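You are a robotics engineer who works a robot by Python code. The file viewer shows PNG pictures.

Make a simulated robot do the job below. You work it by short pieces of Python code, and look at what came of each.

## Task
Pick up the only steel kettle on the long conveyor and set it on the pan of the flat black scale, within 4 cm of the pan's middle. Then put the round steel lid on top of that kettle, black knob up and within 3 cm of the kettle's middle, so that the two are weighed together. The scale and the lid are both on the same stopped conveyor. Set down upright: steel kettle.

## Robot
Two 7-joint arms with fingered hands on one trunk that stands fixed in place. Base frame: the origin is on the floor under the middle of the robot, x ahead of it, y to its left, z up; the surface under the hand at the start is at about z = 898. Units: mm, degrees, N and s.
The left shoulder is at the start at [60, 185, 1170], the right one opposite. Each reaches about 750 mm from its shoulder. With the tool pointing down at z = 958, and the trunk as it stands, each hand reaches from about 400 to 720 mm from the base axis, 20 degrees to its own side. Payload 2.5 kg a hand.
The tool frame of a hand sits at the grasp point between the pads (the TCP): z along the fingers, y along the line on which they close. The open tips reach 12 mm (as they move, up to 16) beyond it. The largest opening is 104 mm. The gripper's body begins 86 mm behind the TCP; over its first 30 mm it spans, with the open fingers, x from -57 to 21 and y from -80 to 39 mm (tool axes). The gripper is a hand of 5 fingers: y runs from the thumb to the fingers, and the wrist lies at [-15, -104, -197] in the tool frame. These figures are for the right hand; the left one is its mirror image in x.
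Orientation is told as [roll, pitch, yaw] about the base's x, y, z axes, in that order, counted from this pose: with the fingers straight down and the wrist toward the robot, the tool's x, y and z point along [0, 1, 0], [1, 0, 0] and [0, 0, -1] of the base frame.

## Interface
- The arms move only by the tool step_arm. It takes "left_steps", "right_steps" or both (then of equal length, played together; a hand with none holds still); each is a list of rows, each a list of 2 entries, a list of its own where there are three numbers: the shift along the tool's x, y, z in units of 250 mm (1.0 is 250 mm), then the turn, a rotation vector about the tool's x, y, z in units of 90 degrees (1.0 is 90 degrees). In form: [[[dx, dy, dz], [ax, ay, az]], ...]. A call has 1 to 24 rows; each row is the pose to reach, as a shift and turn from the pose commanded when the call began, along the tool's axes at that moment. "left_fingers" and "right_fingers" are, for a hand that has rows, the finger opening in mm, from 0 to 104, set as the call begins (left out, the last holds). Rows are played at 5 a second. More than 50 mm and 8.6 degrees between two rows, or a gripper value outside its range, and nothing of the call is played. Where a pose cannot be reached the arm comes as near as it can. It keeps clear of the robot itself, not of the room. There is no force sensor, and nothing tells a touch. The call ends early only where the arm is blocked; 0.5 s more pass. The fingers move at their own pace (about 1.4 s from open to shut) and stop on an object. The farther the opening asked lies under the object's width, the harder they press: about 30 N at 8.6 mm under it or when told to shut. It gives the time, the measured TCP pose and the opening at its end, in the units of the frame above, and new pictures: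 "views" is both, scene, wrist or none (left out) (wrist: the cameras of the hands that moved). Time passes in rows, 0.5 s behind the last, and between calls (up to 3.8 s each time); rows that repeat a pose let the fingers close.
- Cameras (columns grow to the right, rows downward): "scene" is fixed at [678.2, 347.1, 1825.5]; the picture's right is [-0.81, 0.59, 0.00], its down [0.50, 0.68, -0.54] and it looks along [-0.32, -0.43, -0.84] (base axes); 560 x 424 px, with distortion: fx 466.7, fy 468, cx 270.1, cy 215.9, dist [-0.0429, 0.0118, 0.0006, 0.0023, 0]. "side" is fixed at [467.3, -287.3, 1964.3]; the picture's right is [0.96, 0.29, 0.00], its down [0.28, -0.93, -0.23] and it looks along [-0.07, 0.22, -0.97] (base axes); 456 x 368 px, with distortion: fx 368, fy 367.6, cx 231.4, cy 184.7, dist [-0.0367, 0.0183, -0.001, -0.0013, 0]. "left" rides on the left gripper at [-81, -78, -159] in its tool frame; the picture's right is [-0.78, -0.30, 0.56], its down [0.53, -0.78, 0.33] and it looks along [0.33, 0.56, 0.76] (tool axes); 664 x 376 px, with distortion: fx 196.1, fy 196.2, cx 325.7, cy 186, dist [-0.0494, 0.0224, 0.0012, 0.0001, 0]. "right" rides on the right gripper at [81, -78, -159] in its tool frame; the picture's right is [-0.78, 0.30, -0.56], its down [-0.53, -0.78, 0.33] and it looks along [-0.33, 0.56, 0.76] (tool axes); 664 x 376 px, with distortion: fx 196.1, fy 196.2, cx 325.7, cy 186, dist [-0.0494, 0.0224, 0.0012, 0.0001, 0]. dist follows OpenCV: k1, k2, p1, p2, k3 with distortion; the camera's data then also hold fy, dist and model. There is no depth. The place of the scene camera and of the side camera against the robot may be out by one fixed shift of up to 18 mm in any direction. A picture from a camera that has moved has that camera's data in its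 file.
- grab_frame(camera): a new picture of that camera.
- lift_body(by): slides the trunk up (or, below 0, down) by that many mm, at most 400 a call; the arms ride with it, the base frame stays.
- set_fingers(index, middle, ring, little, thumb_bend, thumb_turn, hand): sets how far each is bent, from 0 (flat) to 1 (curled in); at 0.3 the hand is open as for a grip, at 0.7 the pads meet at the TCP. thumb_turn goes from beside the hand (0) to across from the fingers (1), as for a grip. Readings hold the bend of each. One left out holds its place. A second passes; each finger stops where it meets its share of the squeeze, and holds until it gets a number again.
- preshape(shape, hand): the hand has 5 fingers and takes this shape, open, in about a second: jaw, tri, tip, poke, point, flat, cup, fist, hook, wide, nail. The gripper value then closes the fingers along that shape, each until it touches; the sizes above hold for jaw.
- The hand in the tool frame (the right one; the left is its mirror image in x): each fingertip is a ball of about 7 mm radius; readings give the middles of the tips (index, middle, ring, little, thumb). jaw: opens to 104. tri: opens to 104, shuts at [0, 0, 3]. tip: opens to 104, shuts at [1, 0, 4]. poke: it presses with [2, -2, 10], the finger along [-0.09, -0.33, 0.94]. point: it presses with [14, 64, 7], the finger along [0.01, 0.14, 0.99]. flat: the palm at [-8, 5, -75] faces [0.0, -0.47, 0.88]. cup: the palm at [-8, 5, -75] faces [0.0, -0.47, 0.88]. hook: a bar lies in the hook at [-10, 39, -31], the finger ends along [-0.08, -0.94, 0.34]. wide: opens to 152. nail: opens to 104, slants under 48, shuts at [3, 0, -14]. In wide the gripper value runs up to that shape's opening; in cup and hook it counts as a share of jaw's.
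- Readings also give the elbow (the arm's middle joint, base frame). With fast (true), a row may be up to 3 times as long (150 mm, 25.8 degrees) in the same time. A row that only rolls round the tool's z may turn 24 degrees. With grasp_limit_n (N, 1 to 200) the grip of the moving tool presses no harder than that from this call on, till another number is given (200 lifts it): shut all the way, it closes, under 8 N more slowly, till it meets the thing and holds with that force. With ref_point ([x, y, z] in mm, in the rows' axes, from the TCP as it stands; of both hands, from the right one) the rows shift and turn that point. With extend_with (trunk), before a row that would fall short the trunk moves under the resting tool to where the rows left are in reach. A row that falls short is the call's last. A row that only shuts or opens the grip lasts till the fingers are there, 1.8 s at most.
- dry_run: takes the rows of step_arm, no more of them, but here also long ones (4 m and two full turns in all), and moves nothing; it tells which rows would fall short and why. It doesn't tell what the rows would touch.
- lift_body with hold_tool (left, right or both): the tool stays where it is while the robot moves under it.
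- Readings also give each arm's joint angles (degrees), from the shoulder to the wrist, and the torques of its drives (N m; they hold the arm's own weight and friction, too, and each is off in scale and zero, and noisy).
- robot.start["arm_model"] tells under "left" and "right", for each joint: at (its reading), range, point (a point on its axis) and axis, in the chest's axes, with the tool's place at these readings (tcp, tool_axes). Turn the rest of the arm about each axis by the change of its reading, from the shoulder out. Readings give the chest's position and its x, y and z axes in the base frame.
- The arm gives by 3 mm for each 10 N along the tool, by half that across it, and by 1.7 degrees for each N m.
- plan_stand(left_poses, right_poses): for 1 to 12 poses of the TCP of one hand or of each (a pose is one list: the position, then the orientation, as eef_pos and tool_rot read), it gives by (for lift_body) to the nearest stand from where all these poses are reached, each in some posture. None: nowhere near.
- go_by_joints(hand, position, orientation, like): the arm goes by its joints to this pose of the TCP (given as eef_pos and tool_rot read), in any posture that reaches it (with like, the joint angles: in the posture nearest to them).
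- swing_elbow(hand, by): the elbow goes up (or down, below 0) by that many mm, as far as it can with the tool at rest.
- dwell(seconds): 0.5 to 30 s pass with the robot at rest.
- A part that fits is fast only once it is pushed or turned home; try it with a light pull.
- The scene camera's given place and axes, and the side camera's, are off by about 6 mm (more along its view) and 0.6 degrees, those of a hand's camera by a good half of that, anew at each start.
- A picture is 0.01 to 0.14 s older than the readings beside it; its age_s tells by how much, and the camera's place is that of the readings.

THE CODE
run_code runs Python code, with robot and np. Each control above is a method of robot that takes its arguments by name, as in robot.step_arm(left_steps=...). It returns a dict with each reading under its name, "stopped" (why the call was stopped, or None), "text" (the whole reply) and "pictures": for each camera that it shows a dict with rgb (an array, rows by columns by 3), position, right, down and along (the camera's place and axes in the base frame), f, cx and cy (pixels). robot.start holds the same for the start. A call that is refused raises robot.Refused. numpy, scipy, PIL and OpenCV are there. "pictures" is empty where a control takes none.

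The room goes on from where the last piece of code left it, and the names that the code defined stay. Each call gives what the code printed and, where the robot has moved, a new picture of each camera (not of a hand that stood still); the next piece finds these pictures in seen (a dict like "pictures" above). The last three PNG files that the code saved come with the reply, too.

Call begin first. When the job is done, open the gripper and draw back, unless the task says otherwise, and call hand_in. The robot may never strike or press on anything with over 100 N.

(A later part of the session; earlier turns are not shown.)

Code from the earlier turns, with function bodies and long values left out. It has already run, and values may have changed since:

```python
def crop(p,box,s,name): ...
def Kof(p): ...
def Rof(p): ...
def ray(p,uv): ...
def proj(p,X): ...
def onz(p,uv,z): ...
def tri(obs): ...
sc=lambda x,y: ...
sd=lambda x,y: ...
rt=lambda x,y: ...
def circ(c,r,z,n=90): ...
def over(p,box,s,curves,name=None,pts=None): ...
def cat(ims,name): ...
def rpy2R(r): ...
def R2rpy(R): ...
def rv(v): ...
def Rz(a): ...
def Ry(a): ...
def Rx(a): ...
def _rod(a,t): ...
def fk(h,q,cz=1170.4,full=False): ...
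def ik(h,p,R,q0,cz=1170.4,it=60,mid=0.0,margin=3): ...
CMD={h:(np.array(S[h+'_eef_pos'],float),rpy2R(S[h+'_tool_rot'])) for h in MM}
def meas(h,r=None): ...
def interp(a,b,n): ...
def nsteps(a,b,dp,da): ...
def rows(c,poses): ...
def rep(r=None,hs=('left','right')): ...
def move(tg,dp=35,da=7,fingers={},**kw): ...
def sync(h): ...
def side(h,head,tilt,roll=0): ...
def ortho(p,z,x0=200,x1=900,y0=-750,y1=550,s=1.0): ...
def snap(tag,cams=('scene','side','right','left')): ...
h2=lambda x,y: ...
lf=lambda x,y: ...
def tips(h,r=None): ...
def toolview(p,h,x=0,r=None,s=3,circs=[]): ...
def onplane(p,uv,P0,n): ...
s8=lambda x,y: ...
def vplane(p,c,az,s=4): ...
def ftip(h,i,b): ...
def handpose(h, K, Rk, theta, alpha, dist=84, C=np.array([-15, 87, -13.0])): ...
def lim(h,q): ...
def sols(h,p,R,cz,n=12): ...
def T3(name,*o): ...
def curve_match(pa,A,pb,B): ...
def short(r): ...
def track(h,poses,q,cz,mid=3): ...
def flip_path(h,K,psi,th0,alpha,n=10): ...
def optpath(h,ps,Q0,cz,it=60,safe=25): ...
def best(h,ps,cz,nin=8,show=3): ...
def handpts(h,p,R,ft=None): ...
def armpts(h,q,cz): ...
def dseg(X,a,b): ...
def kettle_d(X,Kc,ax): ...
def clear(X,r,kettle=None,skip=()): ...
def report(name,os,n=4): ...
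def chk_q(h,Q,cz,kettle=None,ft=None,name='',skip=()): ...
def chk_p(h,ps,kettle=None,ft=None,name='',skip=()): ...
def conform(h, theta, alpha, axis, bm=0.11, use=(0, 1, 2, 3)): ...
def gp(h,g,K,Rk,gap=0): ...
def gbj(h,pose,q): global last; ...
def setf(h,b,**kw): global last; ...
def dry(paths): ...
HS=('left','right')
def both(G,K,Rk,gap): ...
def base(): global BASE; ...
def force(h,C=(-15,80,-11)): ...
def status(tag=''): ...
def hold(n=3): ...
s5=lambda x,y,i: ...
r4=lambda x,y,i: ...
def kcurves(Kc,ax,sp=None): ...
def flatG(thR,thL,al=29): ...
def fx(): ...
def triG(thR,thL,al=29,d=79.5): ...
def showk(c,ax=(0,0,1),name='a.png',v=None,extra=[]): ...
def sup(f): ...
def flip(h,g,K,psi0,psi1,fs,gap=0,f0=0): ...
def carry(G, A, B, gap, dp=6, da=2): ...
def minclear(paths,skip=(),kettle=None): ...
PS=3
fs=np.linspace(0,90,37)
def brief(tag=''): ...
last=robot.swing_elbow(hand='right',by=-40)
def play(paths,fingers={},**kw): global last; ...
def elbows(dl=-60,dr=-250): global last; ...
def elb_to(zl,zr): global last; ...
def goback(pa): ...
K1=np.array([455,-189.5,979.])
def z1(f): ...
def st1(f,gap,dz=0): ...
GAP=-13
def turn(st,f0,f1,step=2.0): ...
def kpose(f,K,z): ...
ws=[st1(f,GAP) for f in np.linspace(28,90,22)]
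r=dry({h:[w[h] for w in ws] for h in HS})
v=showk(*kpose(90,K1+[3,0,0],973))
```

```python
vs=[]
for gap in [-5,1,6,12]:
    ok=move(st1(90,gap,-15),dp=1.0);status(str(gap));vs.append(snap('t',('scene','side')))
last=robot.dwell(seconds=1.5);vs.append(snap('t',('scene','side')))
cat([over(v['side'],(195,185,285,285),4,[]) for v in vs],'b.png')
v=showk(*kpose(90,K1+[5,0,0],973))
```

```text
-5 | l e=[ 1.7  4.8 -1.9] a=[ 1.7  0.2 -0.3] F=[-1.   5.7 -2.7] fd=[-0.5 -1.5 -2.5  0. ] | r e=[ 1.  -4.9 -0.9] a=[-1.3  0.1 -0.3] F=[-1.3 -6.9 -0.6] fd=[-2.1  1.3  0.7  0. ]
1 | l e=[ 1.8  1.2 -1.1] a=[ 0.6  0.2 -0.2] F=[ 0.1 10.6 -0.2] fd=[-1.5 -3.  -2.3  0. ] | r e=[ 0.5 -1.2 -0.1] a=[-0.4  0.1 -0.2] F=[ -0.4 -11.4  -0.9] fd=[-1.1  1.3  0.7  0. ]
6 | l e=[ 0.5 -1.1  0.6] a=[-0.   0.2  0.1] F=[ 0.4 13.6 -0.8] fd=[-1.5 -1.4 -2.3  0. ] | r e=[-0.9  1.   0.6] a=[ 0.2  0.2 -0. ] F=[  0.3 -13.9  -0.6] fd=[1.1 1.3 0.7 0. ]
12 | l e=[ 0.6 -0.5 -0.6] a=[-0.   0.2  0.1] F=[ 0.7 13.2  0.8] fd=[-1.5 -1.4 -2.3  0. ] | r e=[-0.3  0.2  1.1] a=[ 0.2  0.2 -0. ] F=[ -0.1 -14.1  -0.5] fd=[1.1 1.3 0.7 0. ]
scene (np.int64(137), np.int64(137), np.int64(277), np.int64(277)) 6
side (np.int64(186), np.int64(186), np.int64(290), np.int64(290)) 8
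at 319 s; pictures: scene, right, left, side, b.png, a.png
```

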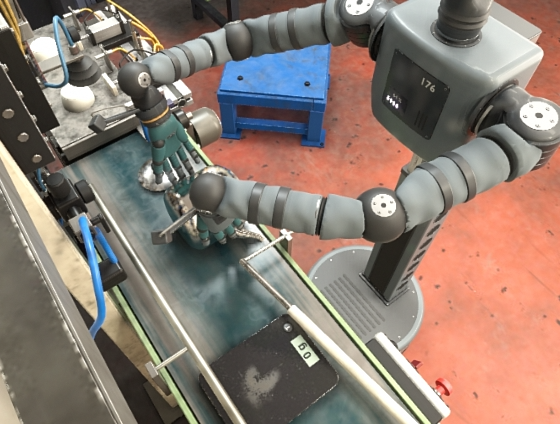

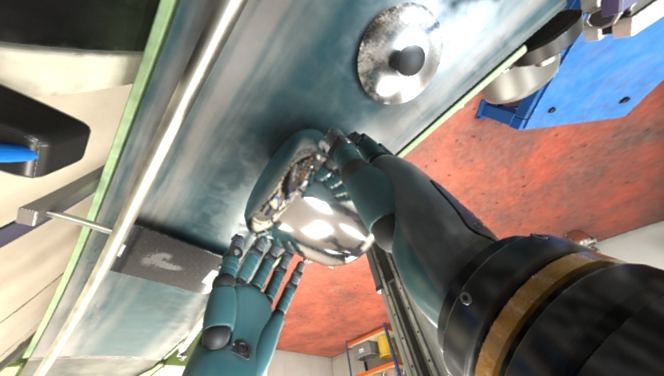

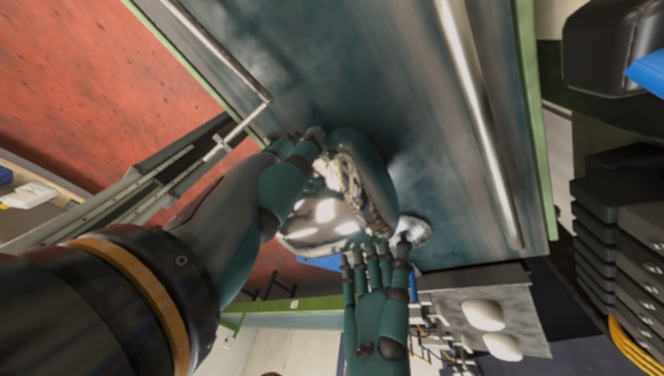

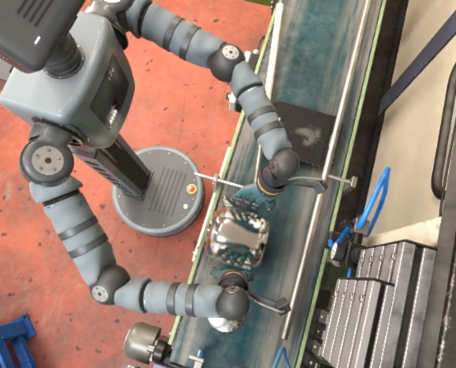

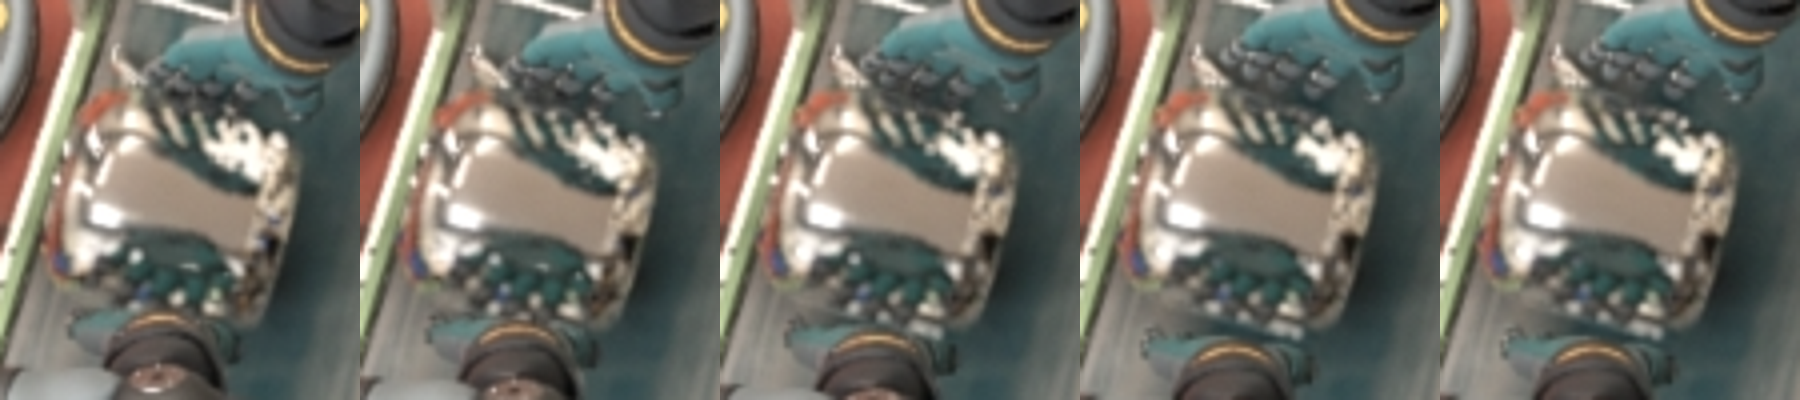

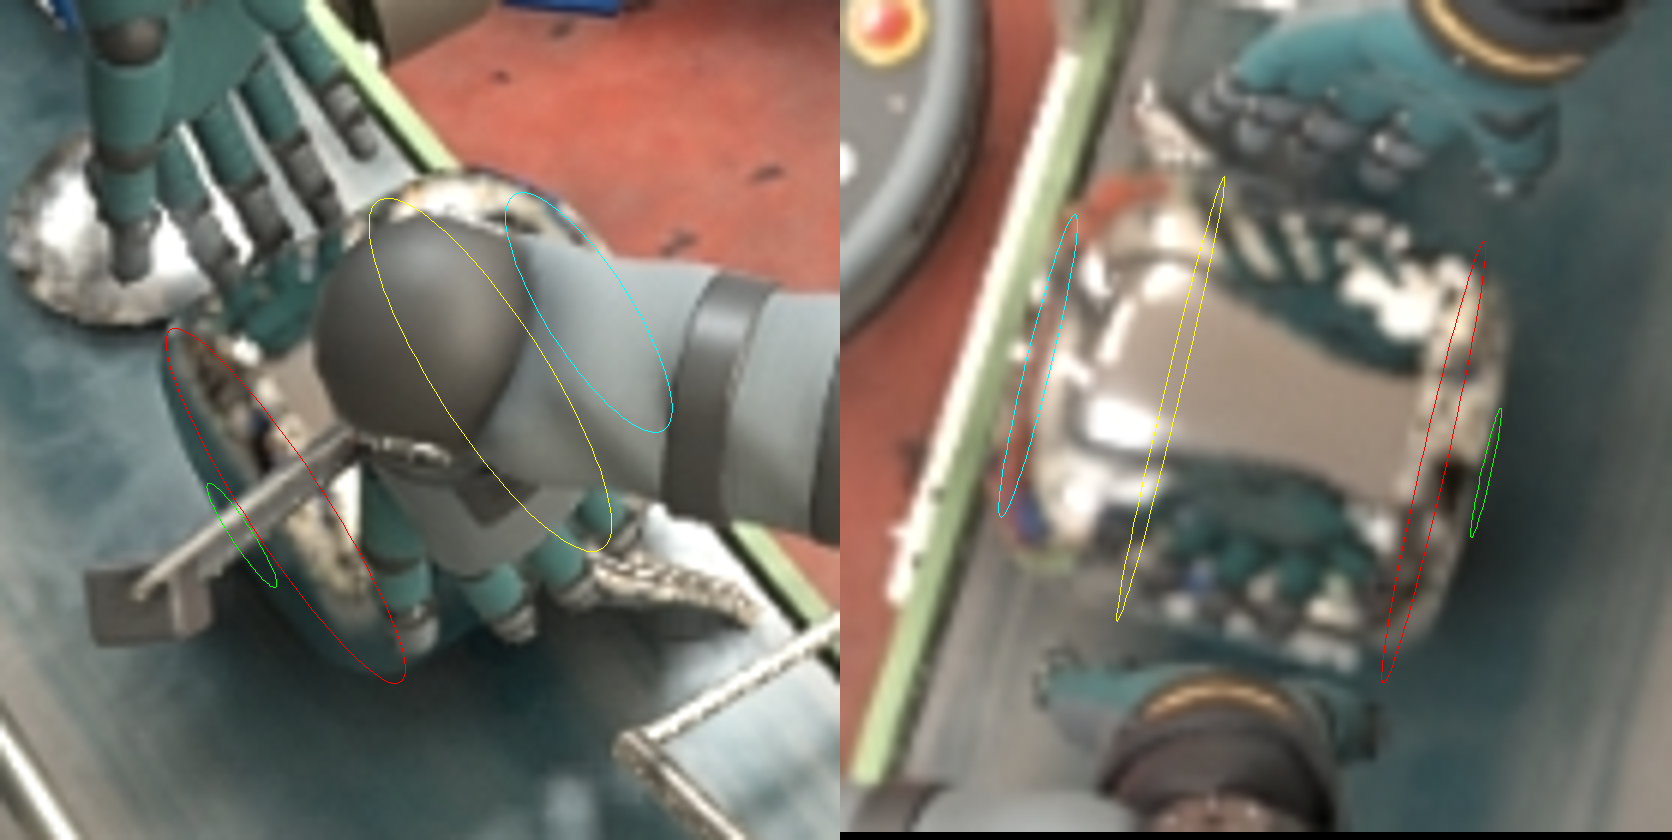

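```python
tipp=tri([(v['scene'],(263.2,239)),(v['side'],(223.6,196.8))]);print(tipp)
KL=np.array([456,-190,973.]);axL=Rz(PS)@np.array([1.,0,0])
KT=(KL,axL,KL+Rz(PS)@np.array([-3,65,-41.]),tipp[0]+[-1.5,4,0])
G2={h:dict(theta=th,alpha=29,dist=79.0,C=np.array([-21.8,102,-21.7])) for h,th in (('right',7),('left',16))}
KG=KL-18*axL
pb={h:[gp(h,G2[h],KG+[10,0,14],Rz(PS)@Ry(f),17) for f in fs] for h in HS}
first={h:interp(CMD[h],pb[h][-1],4) for h in HS}
m=minclear({h:first[h]+pb[h]+[gp(h,G2[h],KG,Rz(PS),10)] for h in HS},kettle=KT)
minclear({h:[gp(h,G2[h],KG,Rz(PS),0)] for h in HS},kettle=KT)
if m>4:
    ok=play(first) and play({h:pb[h][-2:23:-1] for h in HS}) and goback(pb);rep()
    v=showk(KL+[1.5,-4,0],axL)
    cv=kcurves(KL,axL);cat([over(v['left'],(200,60,460,320),3,cv),over(v['right'],(200,60,460,320),3,cv)],'b.png')
```

```text
(array([383.3, -84.8, 908.2]), [array([ 0.1, -0. ]), array([0.1, 0. ])])
left [('kettle', 4), ('spout', 18), ('post', 18), ('rod', 27)]
right [('kettle', 5), ('belt', 36), ('hoseB', 42), ('hoseC', 42)]
left [('kettle', -6), ('spout', 20), ('post', 27), ('rod', 37)]
right [('kettle', -4), ('belt', 36), ('lidring', 84), ('lid', 98)]
elb l e=[-0.4 -0.4 -1.1] q=[  45.   -9.  -42.   92.   30. -101.  148.] m=14 r e=[-1.8  1.2 -0.5] q=[ 18.  52.  -1. 109.  76. -90. 104.] m=25 326.8 1278.2
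elb l e=[ 1.5  0.4 -0.3] q=[ 34.  -5. -54. 109.  10. -94. 149.] m=18 r e=[-0.9  0.7  0.4] q=[ -8.  39.  22. 123.  69. -77.  88.] m=21 330.3 1276.9
elb l e=[ 0.9  0.5 -1.2] q=[ 23.   1. -66. 115. -17. -81. 150.] m=22 r e=[-0.4  0.1 -0.4] q=[-20.  17.  32. 124.  72. -65.  55.] m=20 334.4 1275.9
elb l e=[ 0.5 -0.5 -0. ] q=[  7.   3. -68. 108. -51. -58. 154.] m=18 r e=[-1.  -1.3 -0.4] q=[-16.  -3.  43. 111.  89. -69.  14.] m=20 338.2 1277.6
left pos [ 377.5 -167.6 1029.6] rot [-81.7, 14.2, 32.9] gap 0.2 err [ 0.5 -0.5 -0. ] [ 0.2  0.4 -0.2] q [6.7, 2.7, -68.1, 107.9, -51.1, -57.8, 154.0] elb [99.2, 181.2, 1010.6]
right pos [ 373.1 -223.7 1017.8] rot [86.8, 6.5, -26.2] gap 96.0 err [-1.  -1.3 -0.4] [ 0.4  0.3 -0. ] q [-15.9, -3.2, 42.7, 111.4, 88.8, -69.4, 13.5] elb [2.2, -180.9, 1012.5]
t 338.2 stopped None chest [2.4, -1.0, 1277.6]
scene (np.int64(137), np.int64(137), np.int64(277), np.int64(277)) 6
side (np.int64(186), np.int64(186), np.int64(290), np.int64(290)) 8
at 338 s; pictures: scene, right, left, side, a.png, b.png
```

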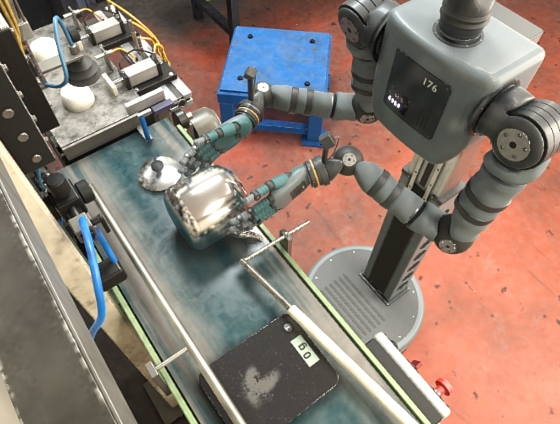

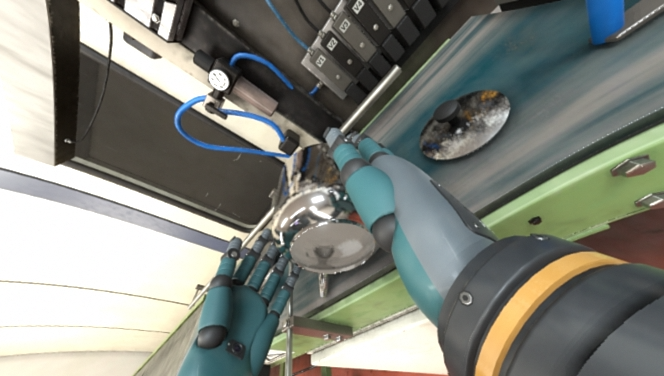

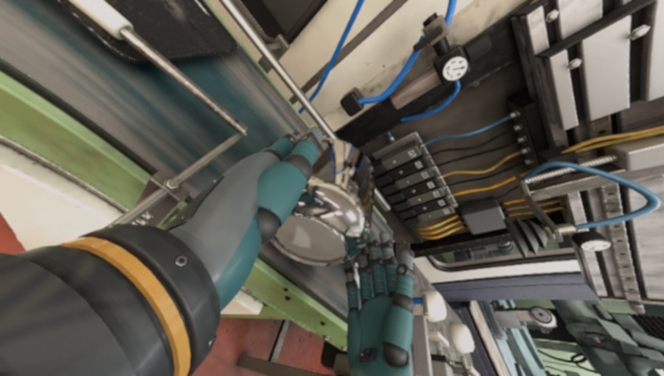

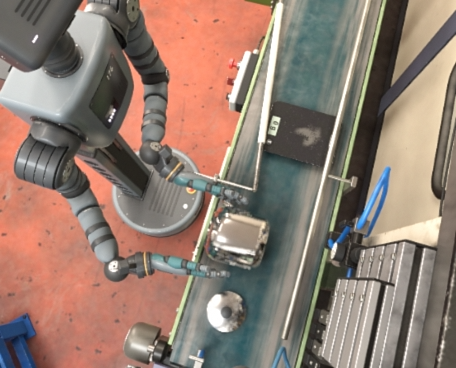

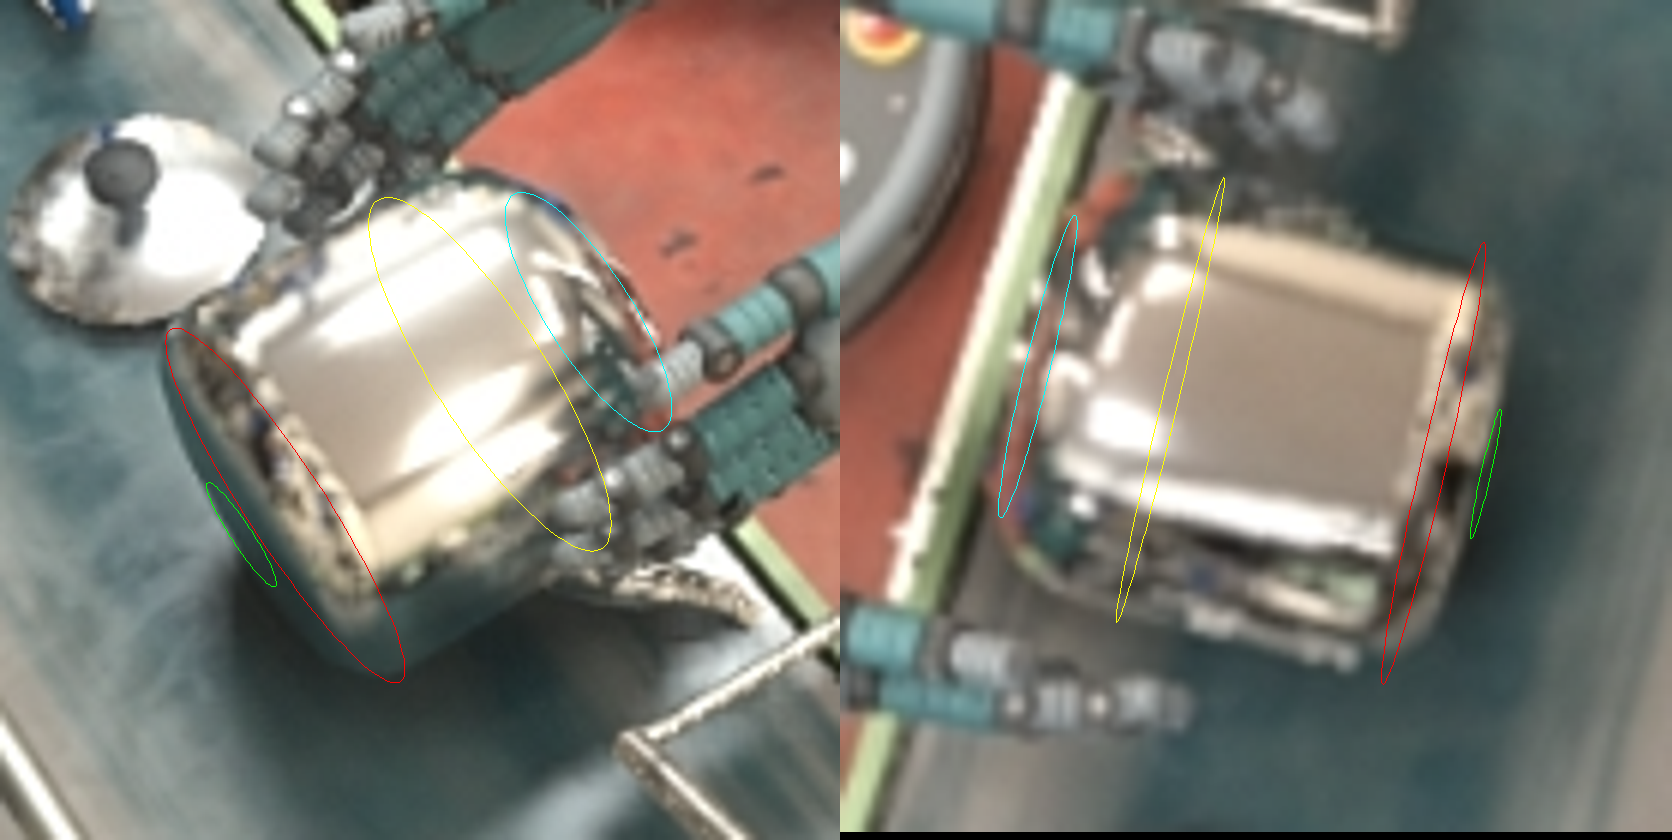

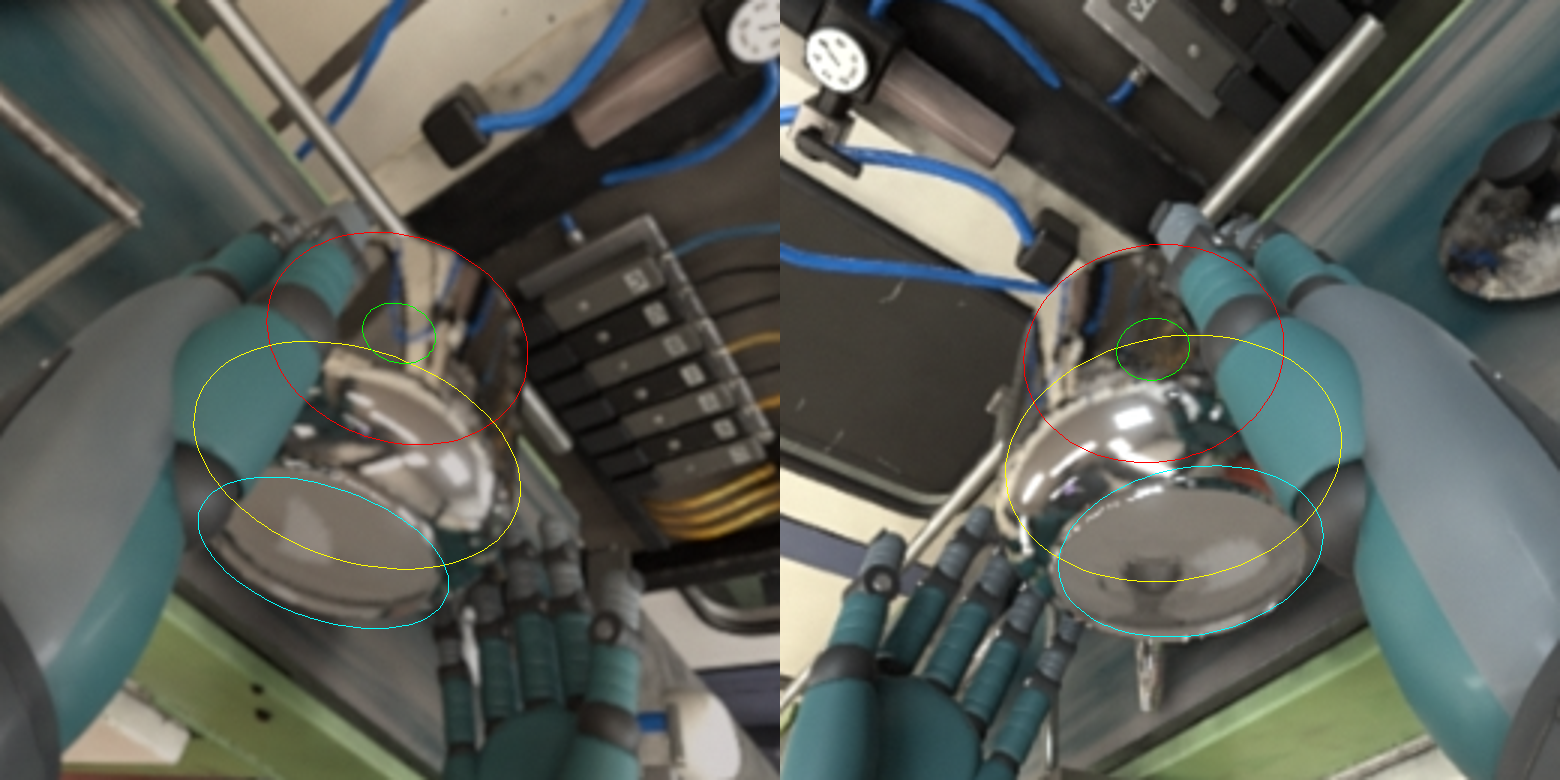

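```python
KG=np.array([437,-191,974.])
def z2(f):return 900+9+sup(90+f)+18*np.sin(np.radians(f))
def kg2(f):
    s=min(1,f/20);return np.array([KG[0]+12*s,KG[1]-8*s,z2(f)])
def st2(f,gap,dz=0):return both(G2,kg2(f)+[0,0,dz],Rz(PS)@Ry(f),gap)
def kpose2(f,dz=0):
    ax=Rz(PS)@Ry(f)@np.array([1.,0,0]);return kg2(f)+[3,-4,dz-3]+18*ax,ax
move(both(G2,KG,Rz(PS),7),dp=3);base()
for gap in [1,-3,-8,-13]:
    ok=move(both(G2,KG,Rz(PS),gap),dp=1.5);status(str(gap))
ws=[st2(f,GAP) for f in np.linspace(0,90,23)]
r=dry({h:[w[h] for w in ws] for h in HS})
if ok and 'every row is in reach' in r['text']:
    ok=move(st2(0,GAP),dp=2);status('lift');va=showk(*kpose2(0),name='b.png')
    ok=ok and turn(st2,0,10) and turn(st2,10,20);print(fx())
    v=showk(*kpose2(20))
```

```text
1 | l e=[ 1.9 -0.5  0.5] a=[0.1 0.4 0.1] F=[-0.8 -0.   0.4] fd=[0.  0.  0.5 0. ] | r e=[ 0.3 -1.3  0.3] a=[0.3 0.3 0.1] F=[-1.5 -0.7 -0.2] fd=[0. 0. 0. 0.]
-3 | l e=[ 0.3 -0.8  0.5] a=[0.2 0.2 0.4] F=[-3.  -0.4  1.7] fd=[0.  2.  3.1 0. ] | r e=[ 0.1 -1.4  2.1] a=[ 0.1  0.2 -0.2] F=[-5.2  1.   1.6] fd=[0.  1.3 0.5 0. ]
-8 | l e=[ 2.8  3.1 -0.6] a=[0.6 0.2 1.2] F=[-1.6 -6.3  2. ] fd=[0.  2.  3.6 0. ] | r e=[ 0.9 -4.1  1.3] a=[-0.2 -0.  -1.4] F=[-6.1  7.3  0.3] fd=[ 0.  -1.2  0.1  0. ]
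-13 | l e=[ 1.3  5.6 -1.5] a=[1.3 0.1 2.1] F=[  0.1 -12.    0. ] fd=[0.  2.8 2.8 0. ] | r e=[ 0.3 -5.8  1.8] a=[-0.6  0.2 -1.7] F=[-4.1  9.3  0.8] fd=[0.  3.  3.3 0. ]
left hand would fall short: row 23 (row 23: the arm is stretched; short by 3.0 mm and 2.0 degrees; no clear posture reaches the last pose from here; it does with the tool turned by [-7.0, -6.0, 12.0] degrees about the base axes; with extend_with the robot looks for a place from which the rows are in reach)
left fingertips at the last pose, as now bent (base frame): [[480.0, -132.0, 1000.0], [456.0, -131.0, 996.0], [436.0, -131.0, 1011.0], [422.0, -135.0, 1041.0], [520.0, -129.0, 1037.0]]
right fingertips at the last pose, as now bent (base frame): [[486.0, -263.0, 1007.0], [462.0, -268.0, 998.0], [442.0, -269.0, 1011.0], [423.0, -267.0, 1038.0], [520.0, -262.0, 1048.0]]
at 346 s; pictures: scene, right, left, side
```

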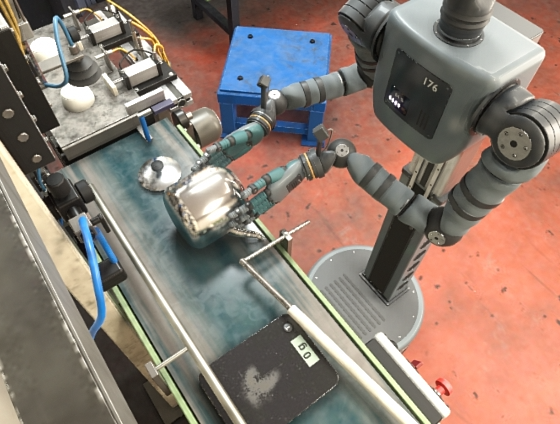

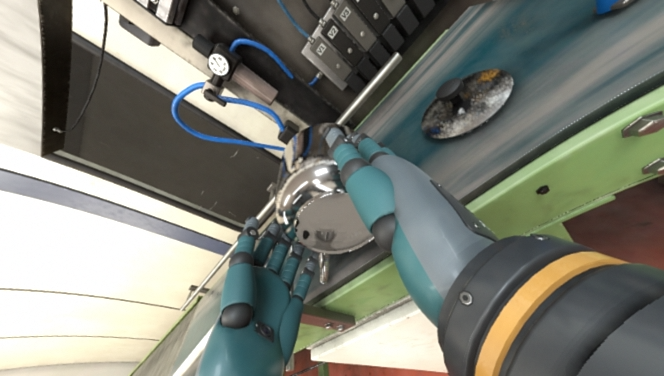

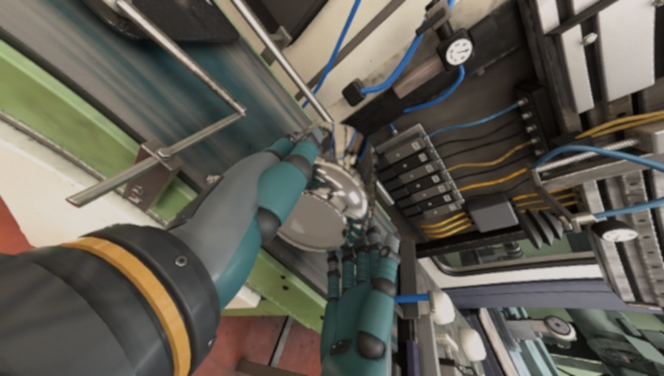

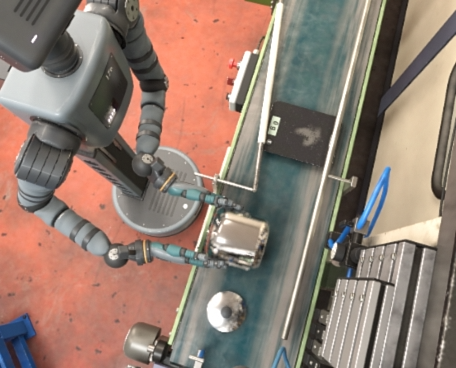

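```python
GAP=-15
def kg2(f):
    s=min(1,f/20);u=np.clip((f-50)/35,0,1);return np.array([KG[0]+12*s-4*u,KG[1]-8*s+19*u,z2(f)])
def ps2(f):return PS+5*np.clip((f-50)/35,0,1)
def st2(f,gap,dz=0):return both(G2,kg2(f)+[0,0,dz],Rz(ps2(f))@Ry(f),gap)
def kpose2(f,dz=0):
    ax=Rz(ps2(f))@Ry(f)@np.array([1.,0,0]);return kg2(f)+[3,-4,dz-3]+18*ax,ax
ws=[st2(f,GAP) for f in np.linspace(0,90,23)]+[st2(90,GAP,-14)]
r=dry({h:[w[h] for w in ws] for h in HS});m=minclear({h:[w[h] for w in ws] for h in HS})
if 'every row is in reach' in r['text'] and m>10:
    move(both(G2,KG,Rz(PS),GAP),dp=1.5);status('sq')
    ok=move(st2(0,GAP),dp=2);status('lift');va=showk(*kpose2(0),name='b.png')
    ok=ok and turn(st2,0,10) and turn(st2,10,20);print(fx())
    v=showk(*kpose2(20))
```

```text
every row is in reach
left fingertips at the last pose, as now bent (base frame): [[471.0, -113.0, 986.0], [446.0, -114.0, 982.0], [427.0, -116.0, 997.0], [413.0, -120.0, 1027.0], [510.0, -107.0, 1023.0]]
right fingertips at the last pose, as now bent (base frame): [[487.0, -239.0, 993.0], [464.0, -245.0, 984.0], [443.0, -248.0, 997.0], [425.0, -248.0, 1024.0], [520.0, -234.0, 1034.0]]
left [('post', 44), ('hoseA', 45), ('nozzle', 49), ('belt', 53)]
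right [('belt', 47), ('reg', 53), ('hoseB', 80), ('hoseC', 80)]
sq | l e=[ 4.2  7.6 -2.4] a=[1.4 0.3 2.4] F=[ -1.  -13.7   1.3] fd=[0.  2.5 2.5 0. ] | r e=[ 1.5 -7.1  1.1] a=[-0.5  0.  -2.2] F=[-8.9 12.3  1.6] fd=[0.  1.1 1.9 0. ]
lift | l e=[ 3.3  8.3 -2.6] a=[1.5 0.6 2.5] F=[  1.1 -14.9   3. ] fd=[ 0.  -0.   1.4  0. ] | r e=[ 0.2 -8.5 -1.8] a=[-0.8  0.4 -2.8] F=[-7.5 14.7  3.2] fd=[ 0.   0.1 -0.1  0. ]
scene (np.int64(136), np.int64(135), np.int64(276), np.int64(275)) 6
side (np.int64(186), np.int64(186), np.int64(290), np.int64(290)) 8
10 l e=[ 4.2  9.2 -3.5] q=[ 22.  -4. -75. 107. -33. -78. 156.] m=16 r e=[-1.  -9.4 -1.1] q=[-37.  27.  22. 127.  83. -32.  45.] m=17 349.6 1277.4
20 l e=[ 2.9  7.8 -3.2] q=[ 34.  -6. -73. 108. -14. -88. 158.] m=14 r e=[ 2.1 -9.2  0.1] q=[-30.  35.  24. 131.  68. -45.  74.] m=13 351.1 1278.8
[[[0, 0, 0], [1, 1, -3], [1, 3, -2]], [[0, 0, 0], [0, 0, 1], [1, -1, 1]]]
scene (np.int64(129), np.int64(131), np.int64(269), np.int64(271)) 6
side (np.int64(189), np.int64(189), np.int64(293), np.int64(293)) 8
at 351 s; pictures: scene, right, left, side, b.png, a.png
```

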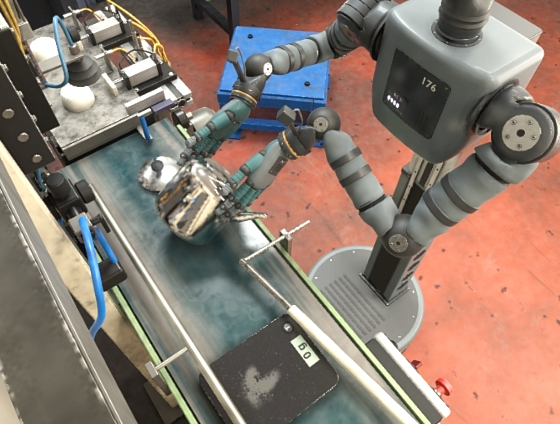

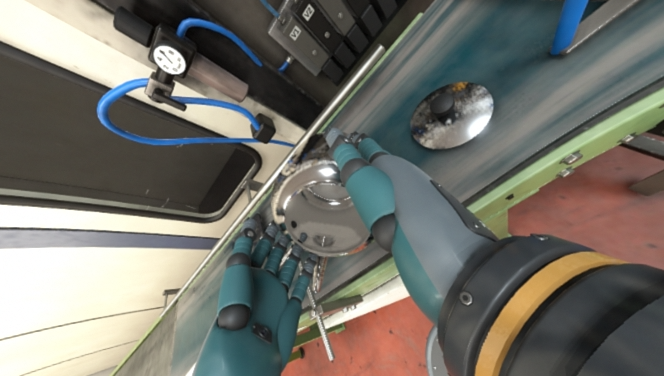

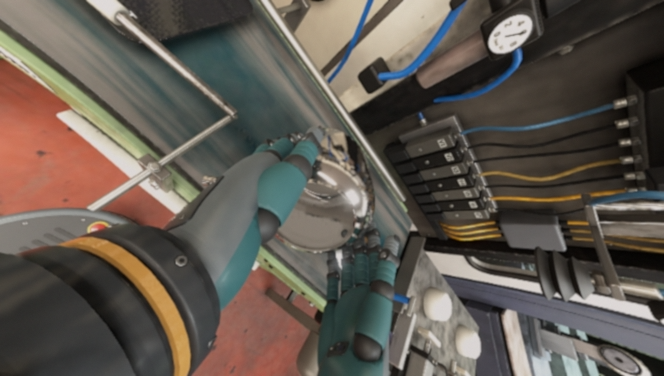

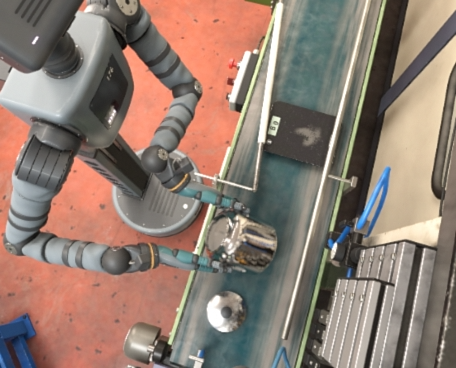

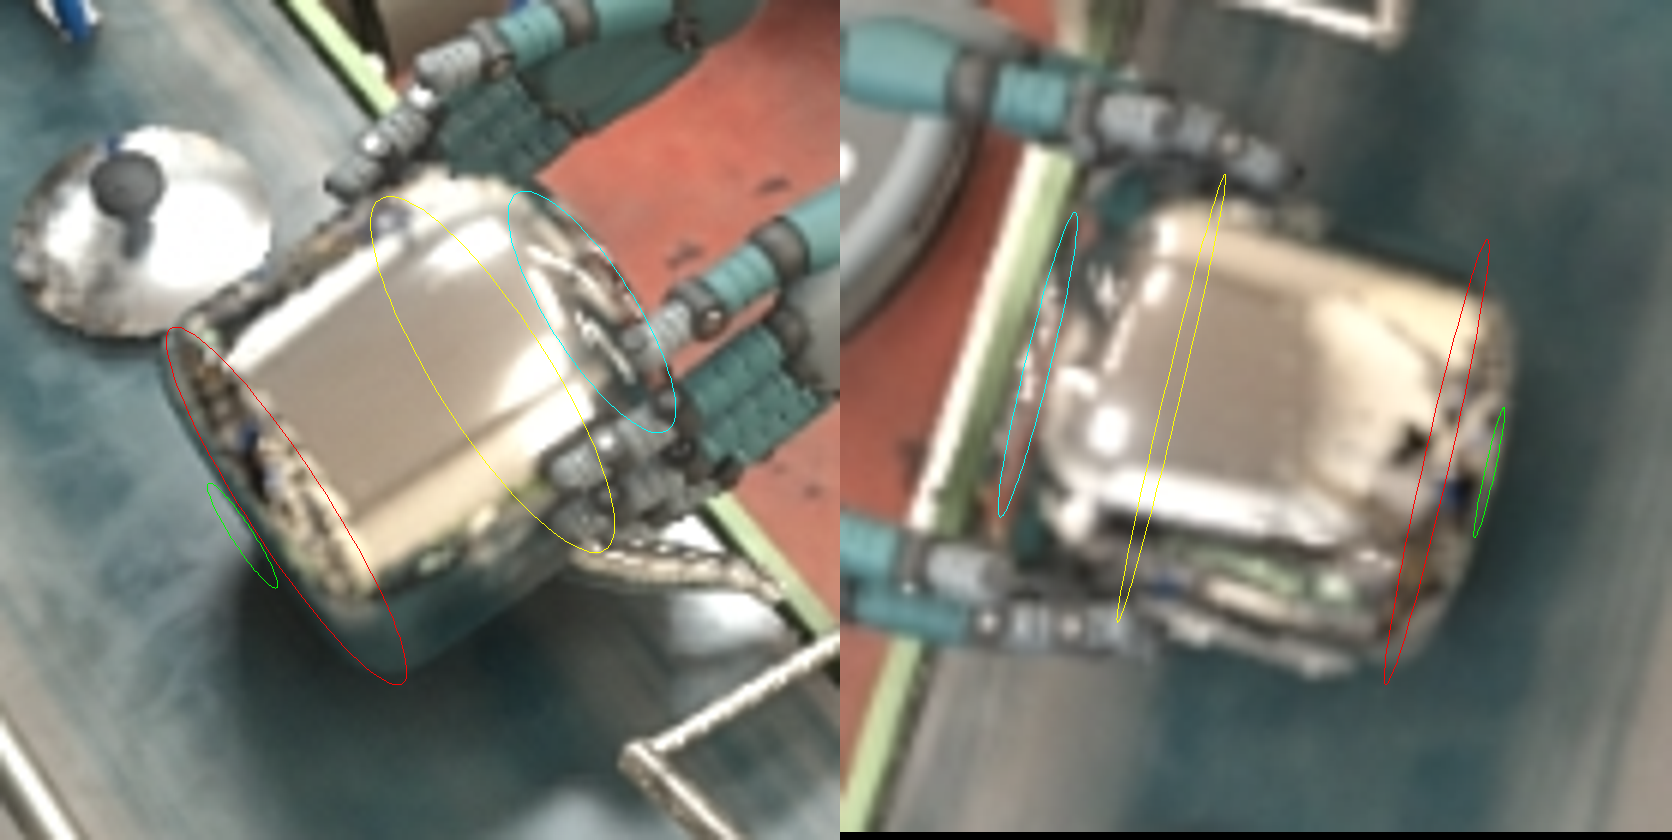

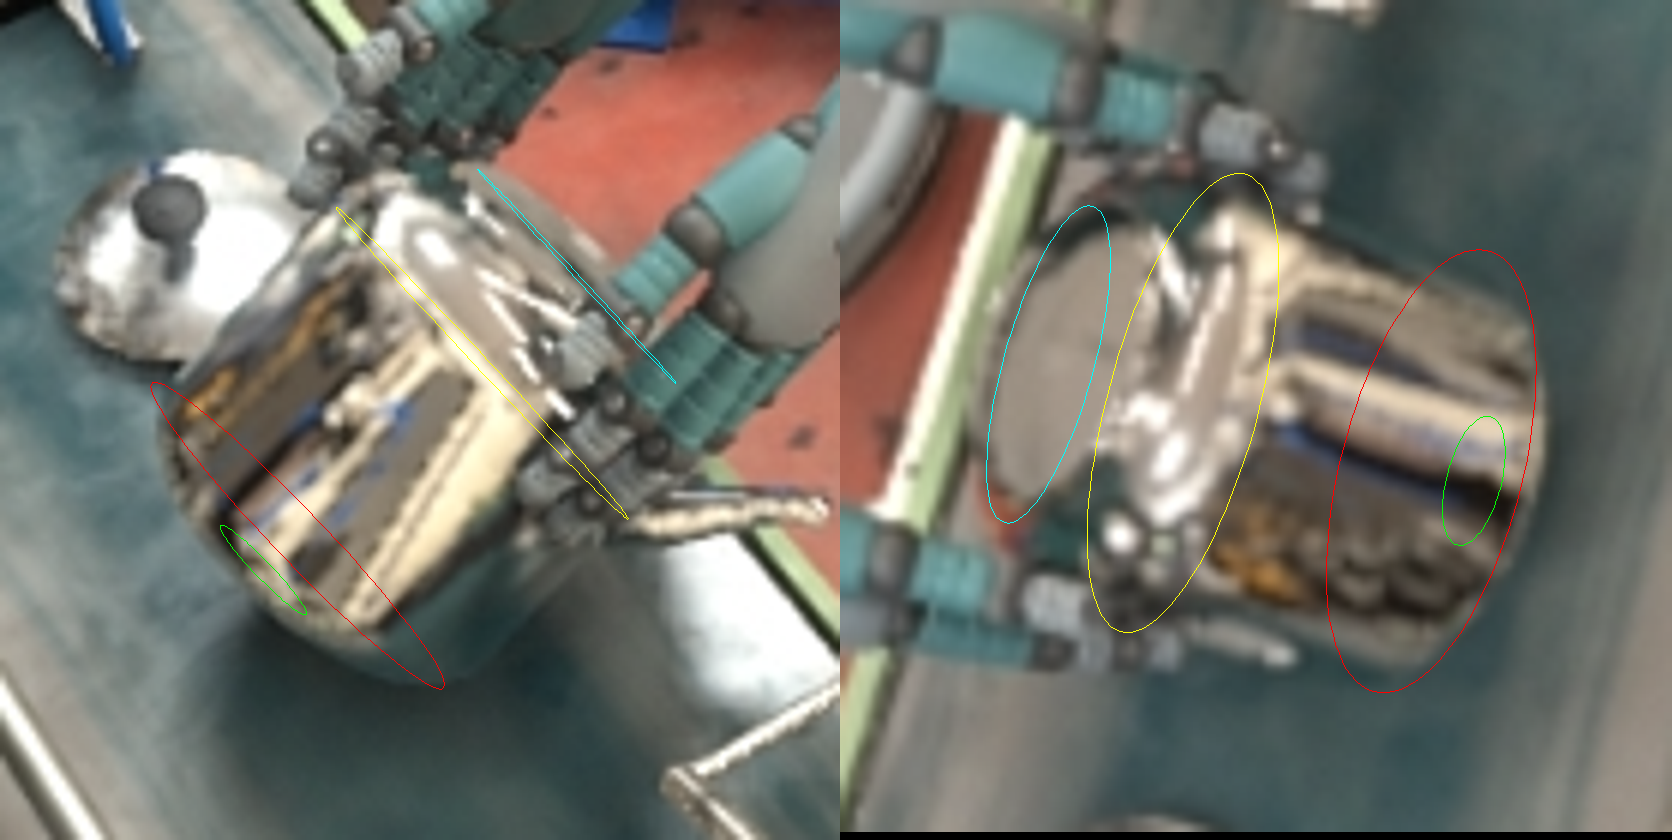

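```python
ok=turn(st2,20,33) and turn(st2,33,46) and turn(st2,46,60);print(fx(),last['right_elbow'])
v=showk(*kpose2(60))
```

```text
33 l e=[ 2.3  8.1 -3.3] q=[ 47.  -7. -67. 105.  10. -96. 162.] m=10 r e=[  1.9 -10.1  -1.5] q=[-19.  48.  22. 132.  66. -61.  96.] m=12 352.8 1278.4
46 l e=[ 2.   8.5 -4.2] q=[ 59.  -6. -64.  97.  33. -95. 167.] m=5 r e=[ 2.7 -9.   0.3] q=[  1.  60.   8. 126.  74. -73. 109.] m=18 354.5 1278.3
60 l e=[ 2.2  8.  -3.8] q=[ 70.  -3. -65.  85.  56. -89. 168.] m=4 r e=[ 1.6 -9.6 -0.5] q=[ 29.  58. -12. 113.  80. -89. 113.] m=26 356.4 1278.6
[[[0, 0, 0], [0, -1, 0], [0, 0, 0]], [[0, 0, 0], [1, 1, 0], [1, 0, -1]]] [146.9, -410.4, 1159.8]
scene (np.int64(133), np.int64(129), np.int64(273), np.int64(269)) 6
side (np.int64(187), np.int64(186), np.int64(291), np.int64(290)) 8
at 356 s; pictures: scene, right, left, side, a.png
```

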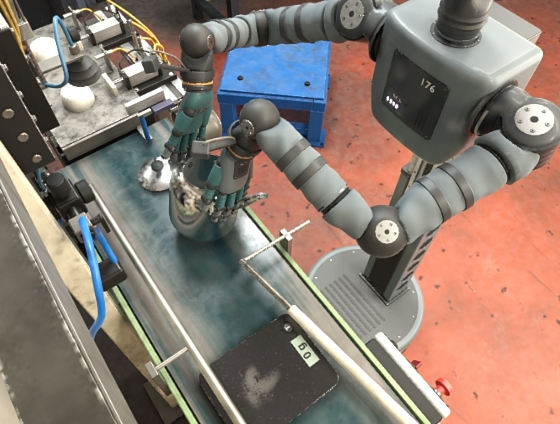

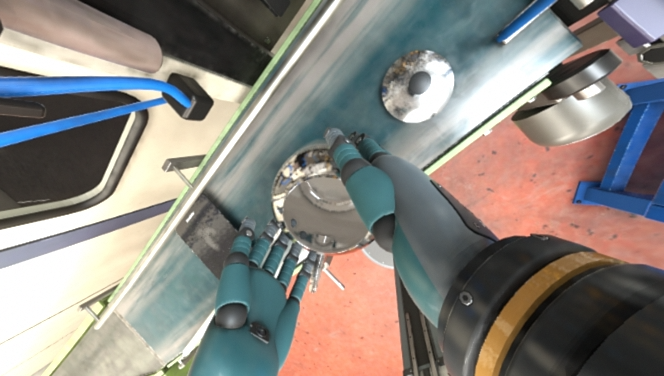

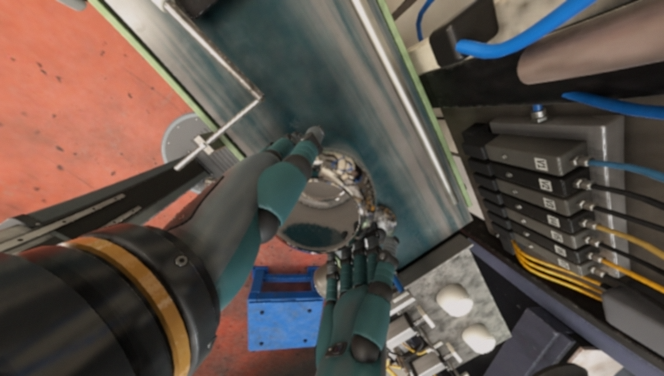

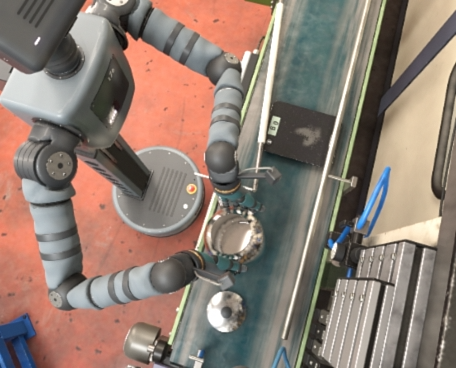

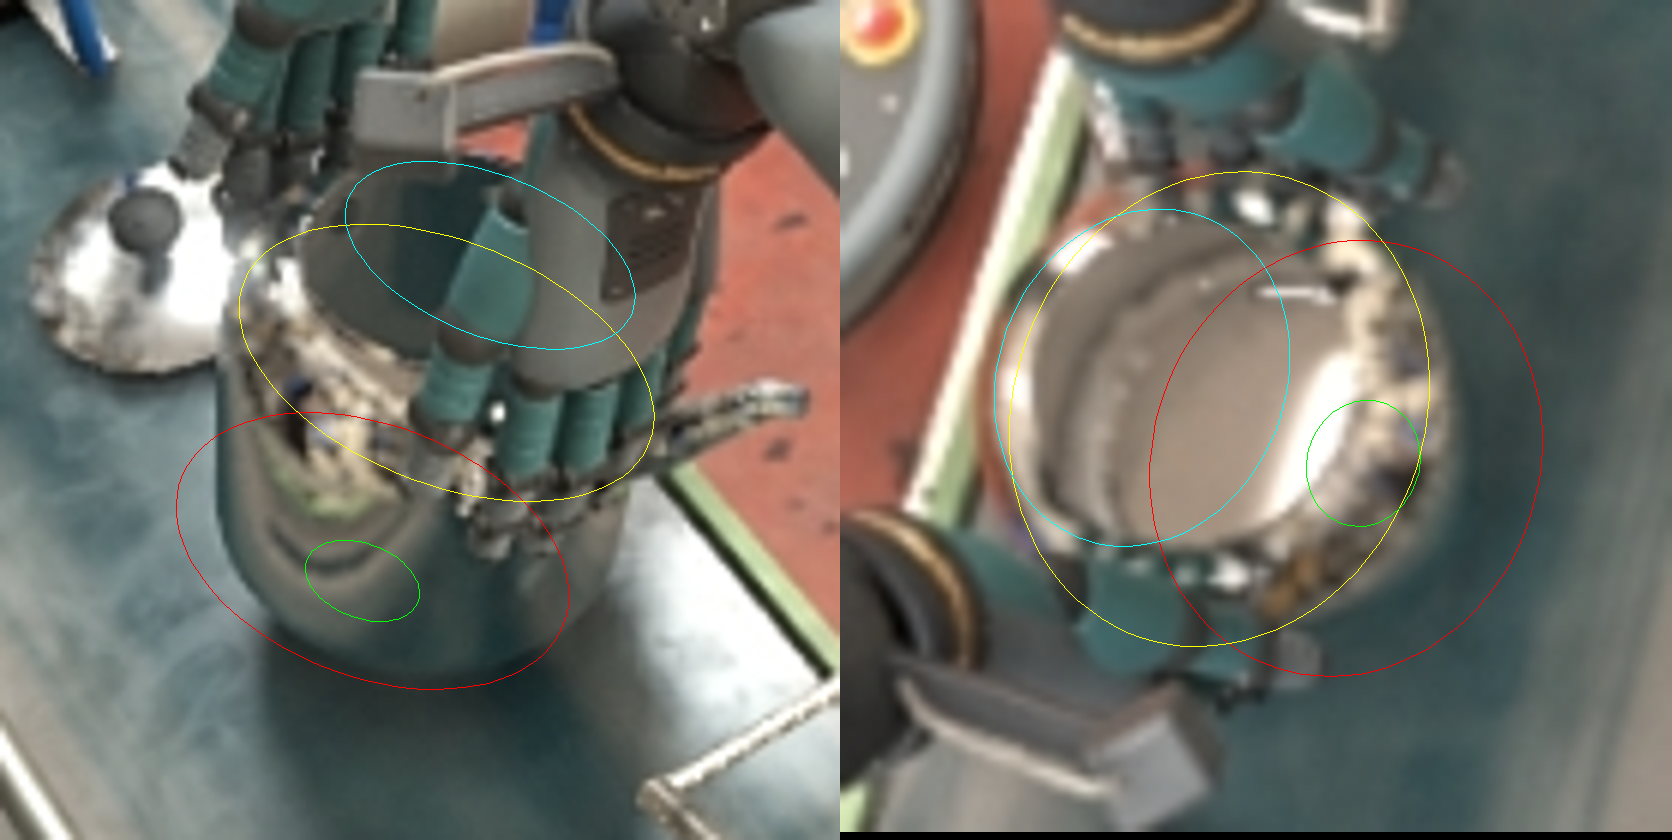

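```python
v=snap('k');ims=[]
for a in (78,86):
    ax=Rz(ps2(60))@Ry(a)@np.array([1.,0,0]);c=kg2(60)+[3,-4,-3]+18*ax;cv=kcurves(c,ax)
    cat([over(v['scene'],(133,129,273,269),6,cv),over(v['side'],(187,186,291,290),8,cv)],f'a{a}.png')
```

```text
at 356 s; pictures: a78.png, a86.png
```

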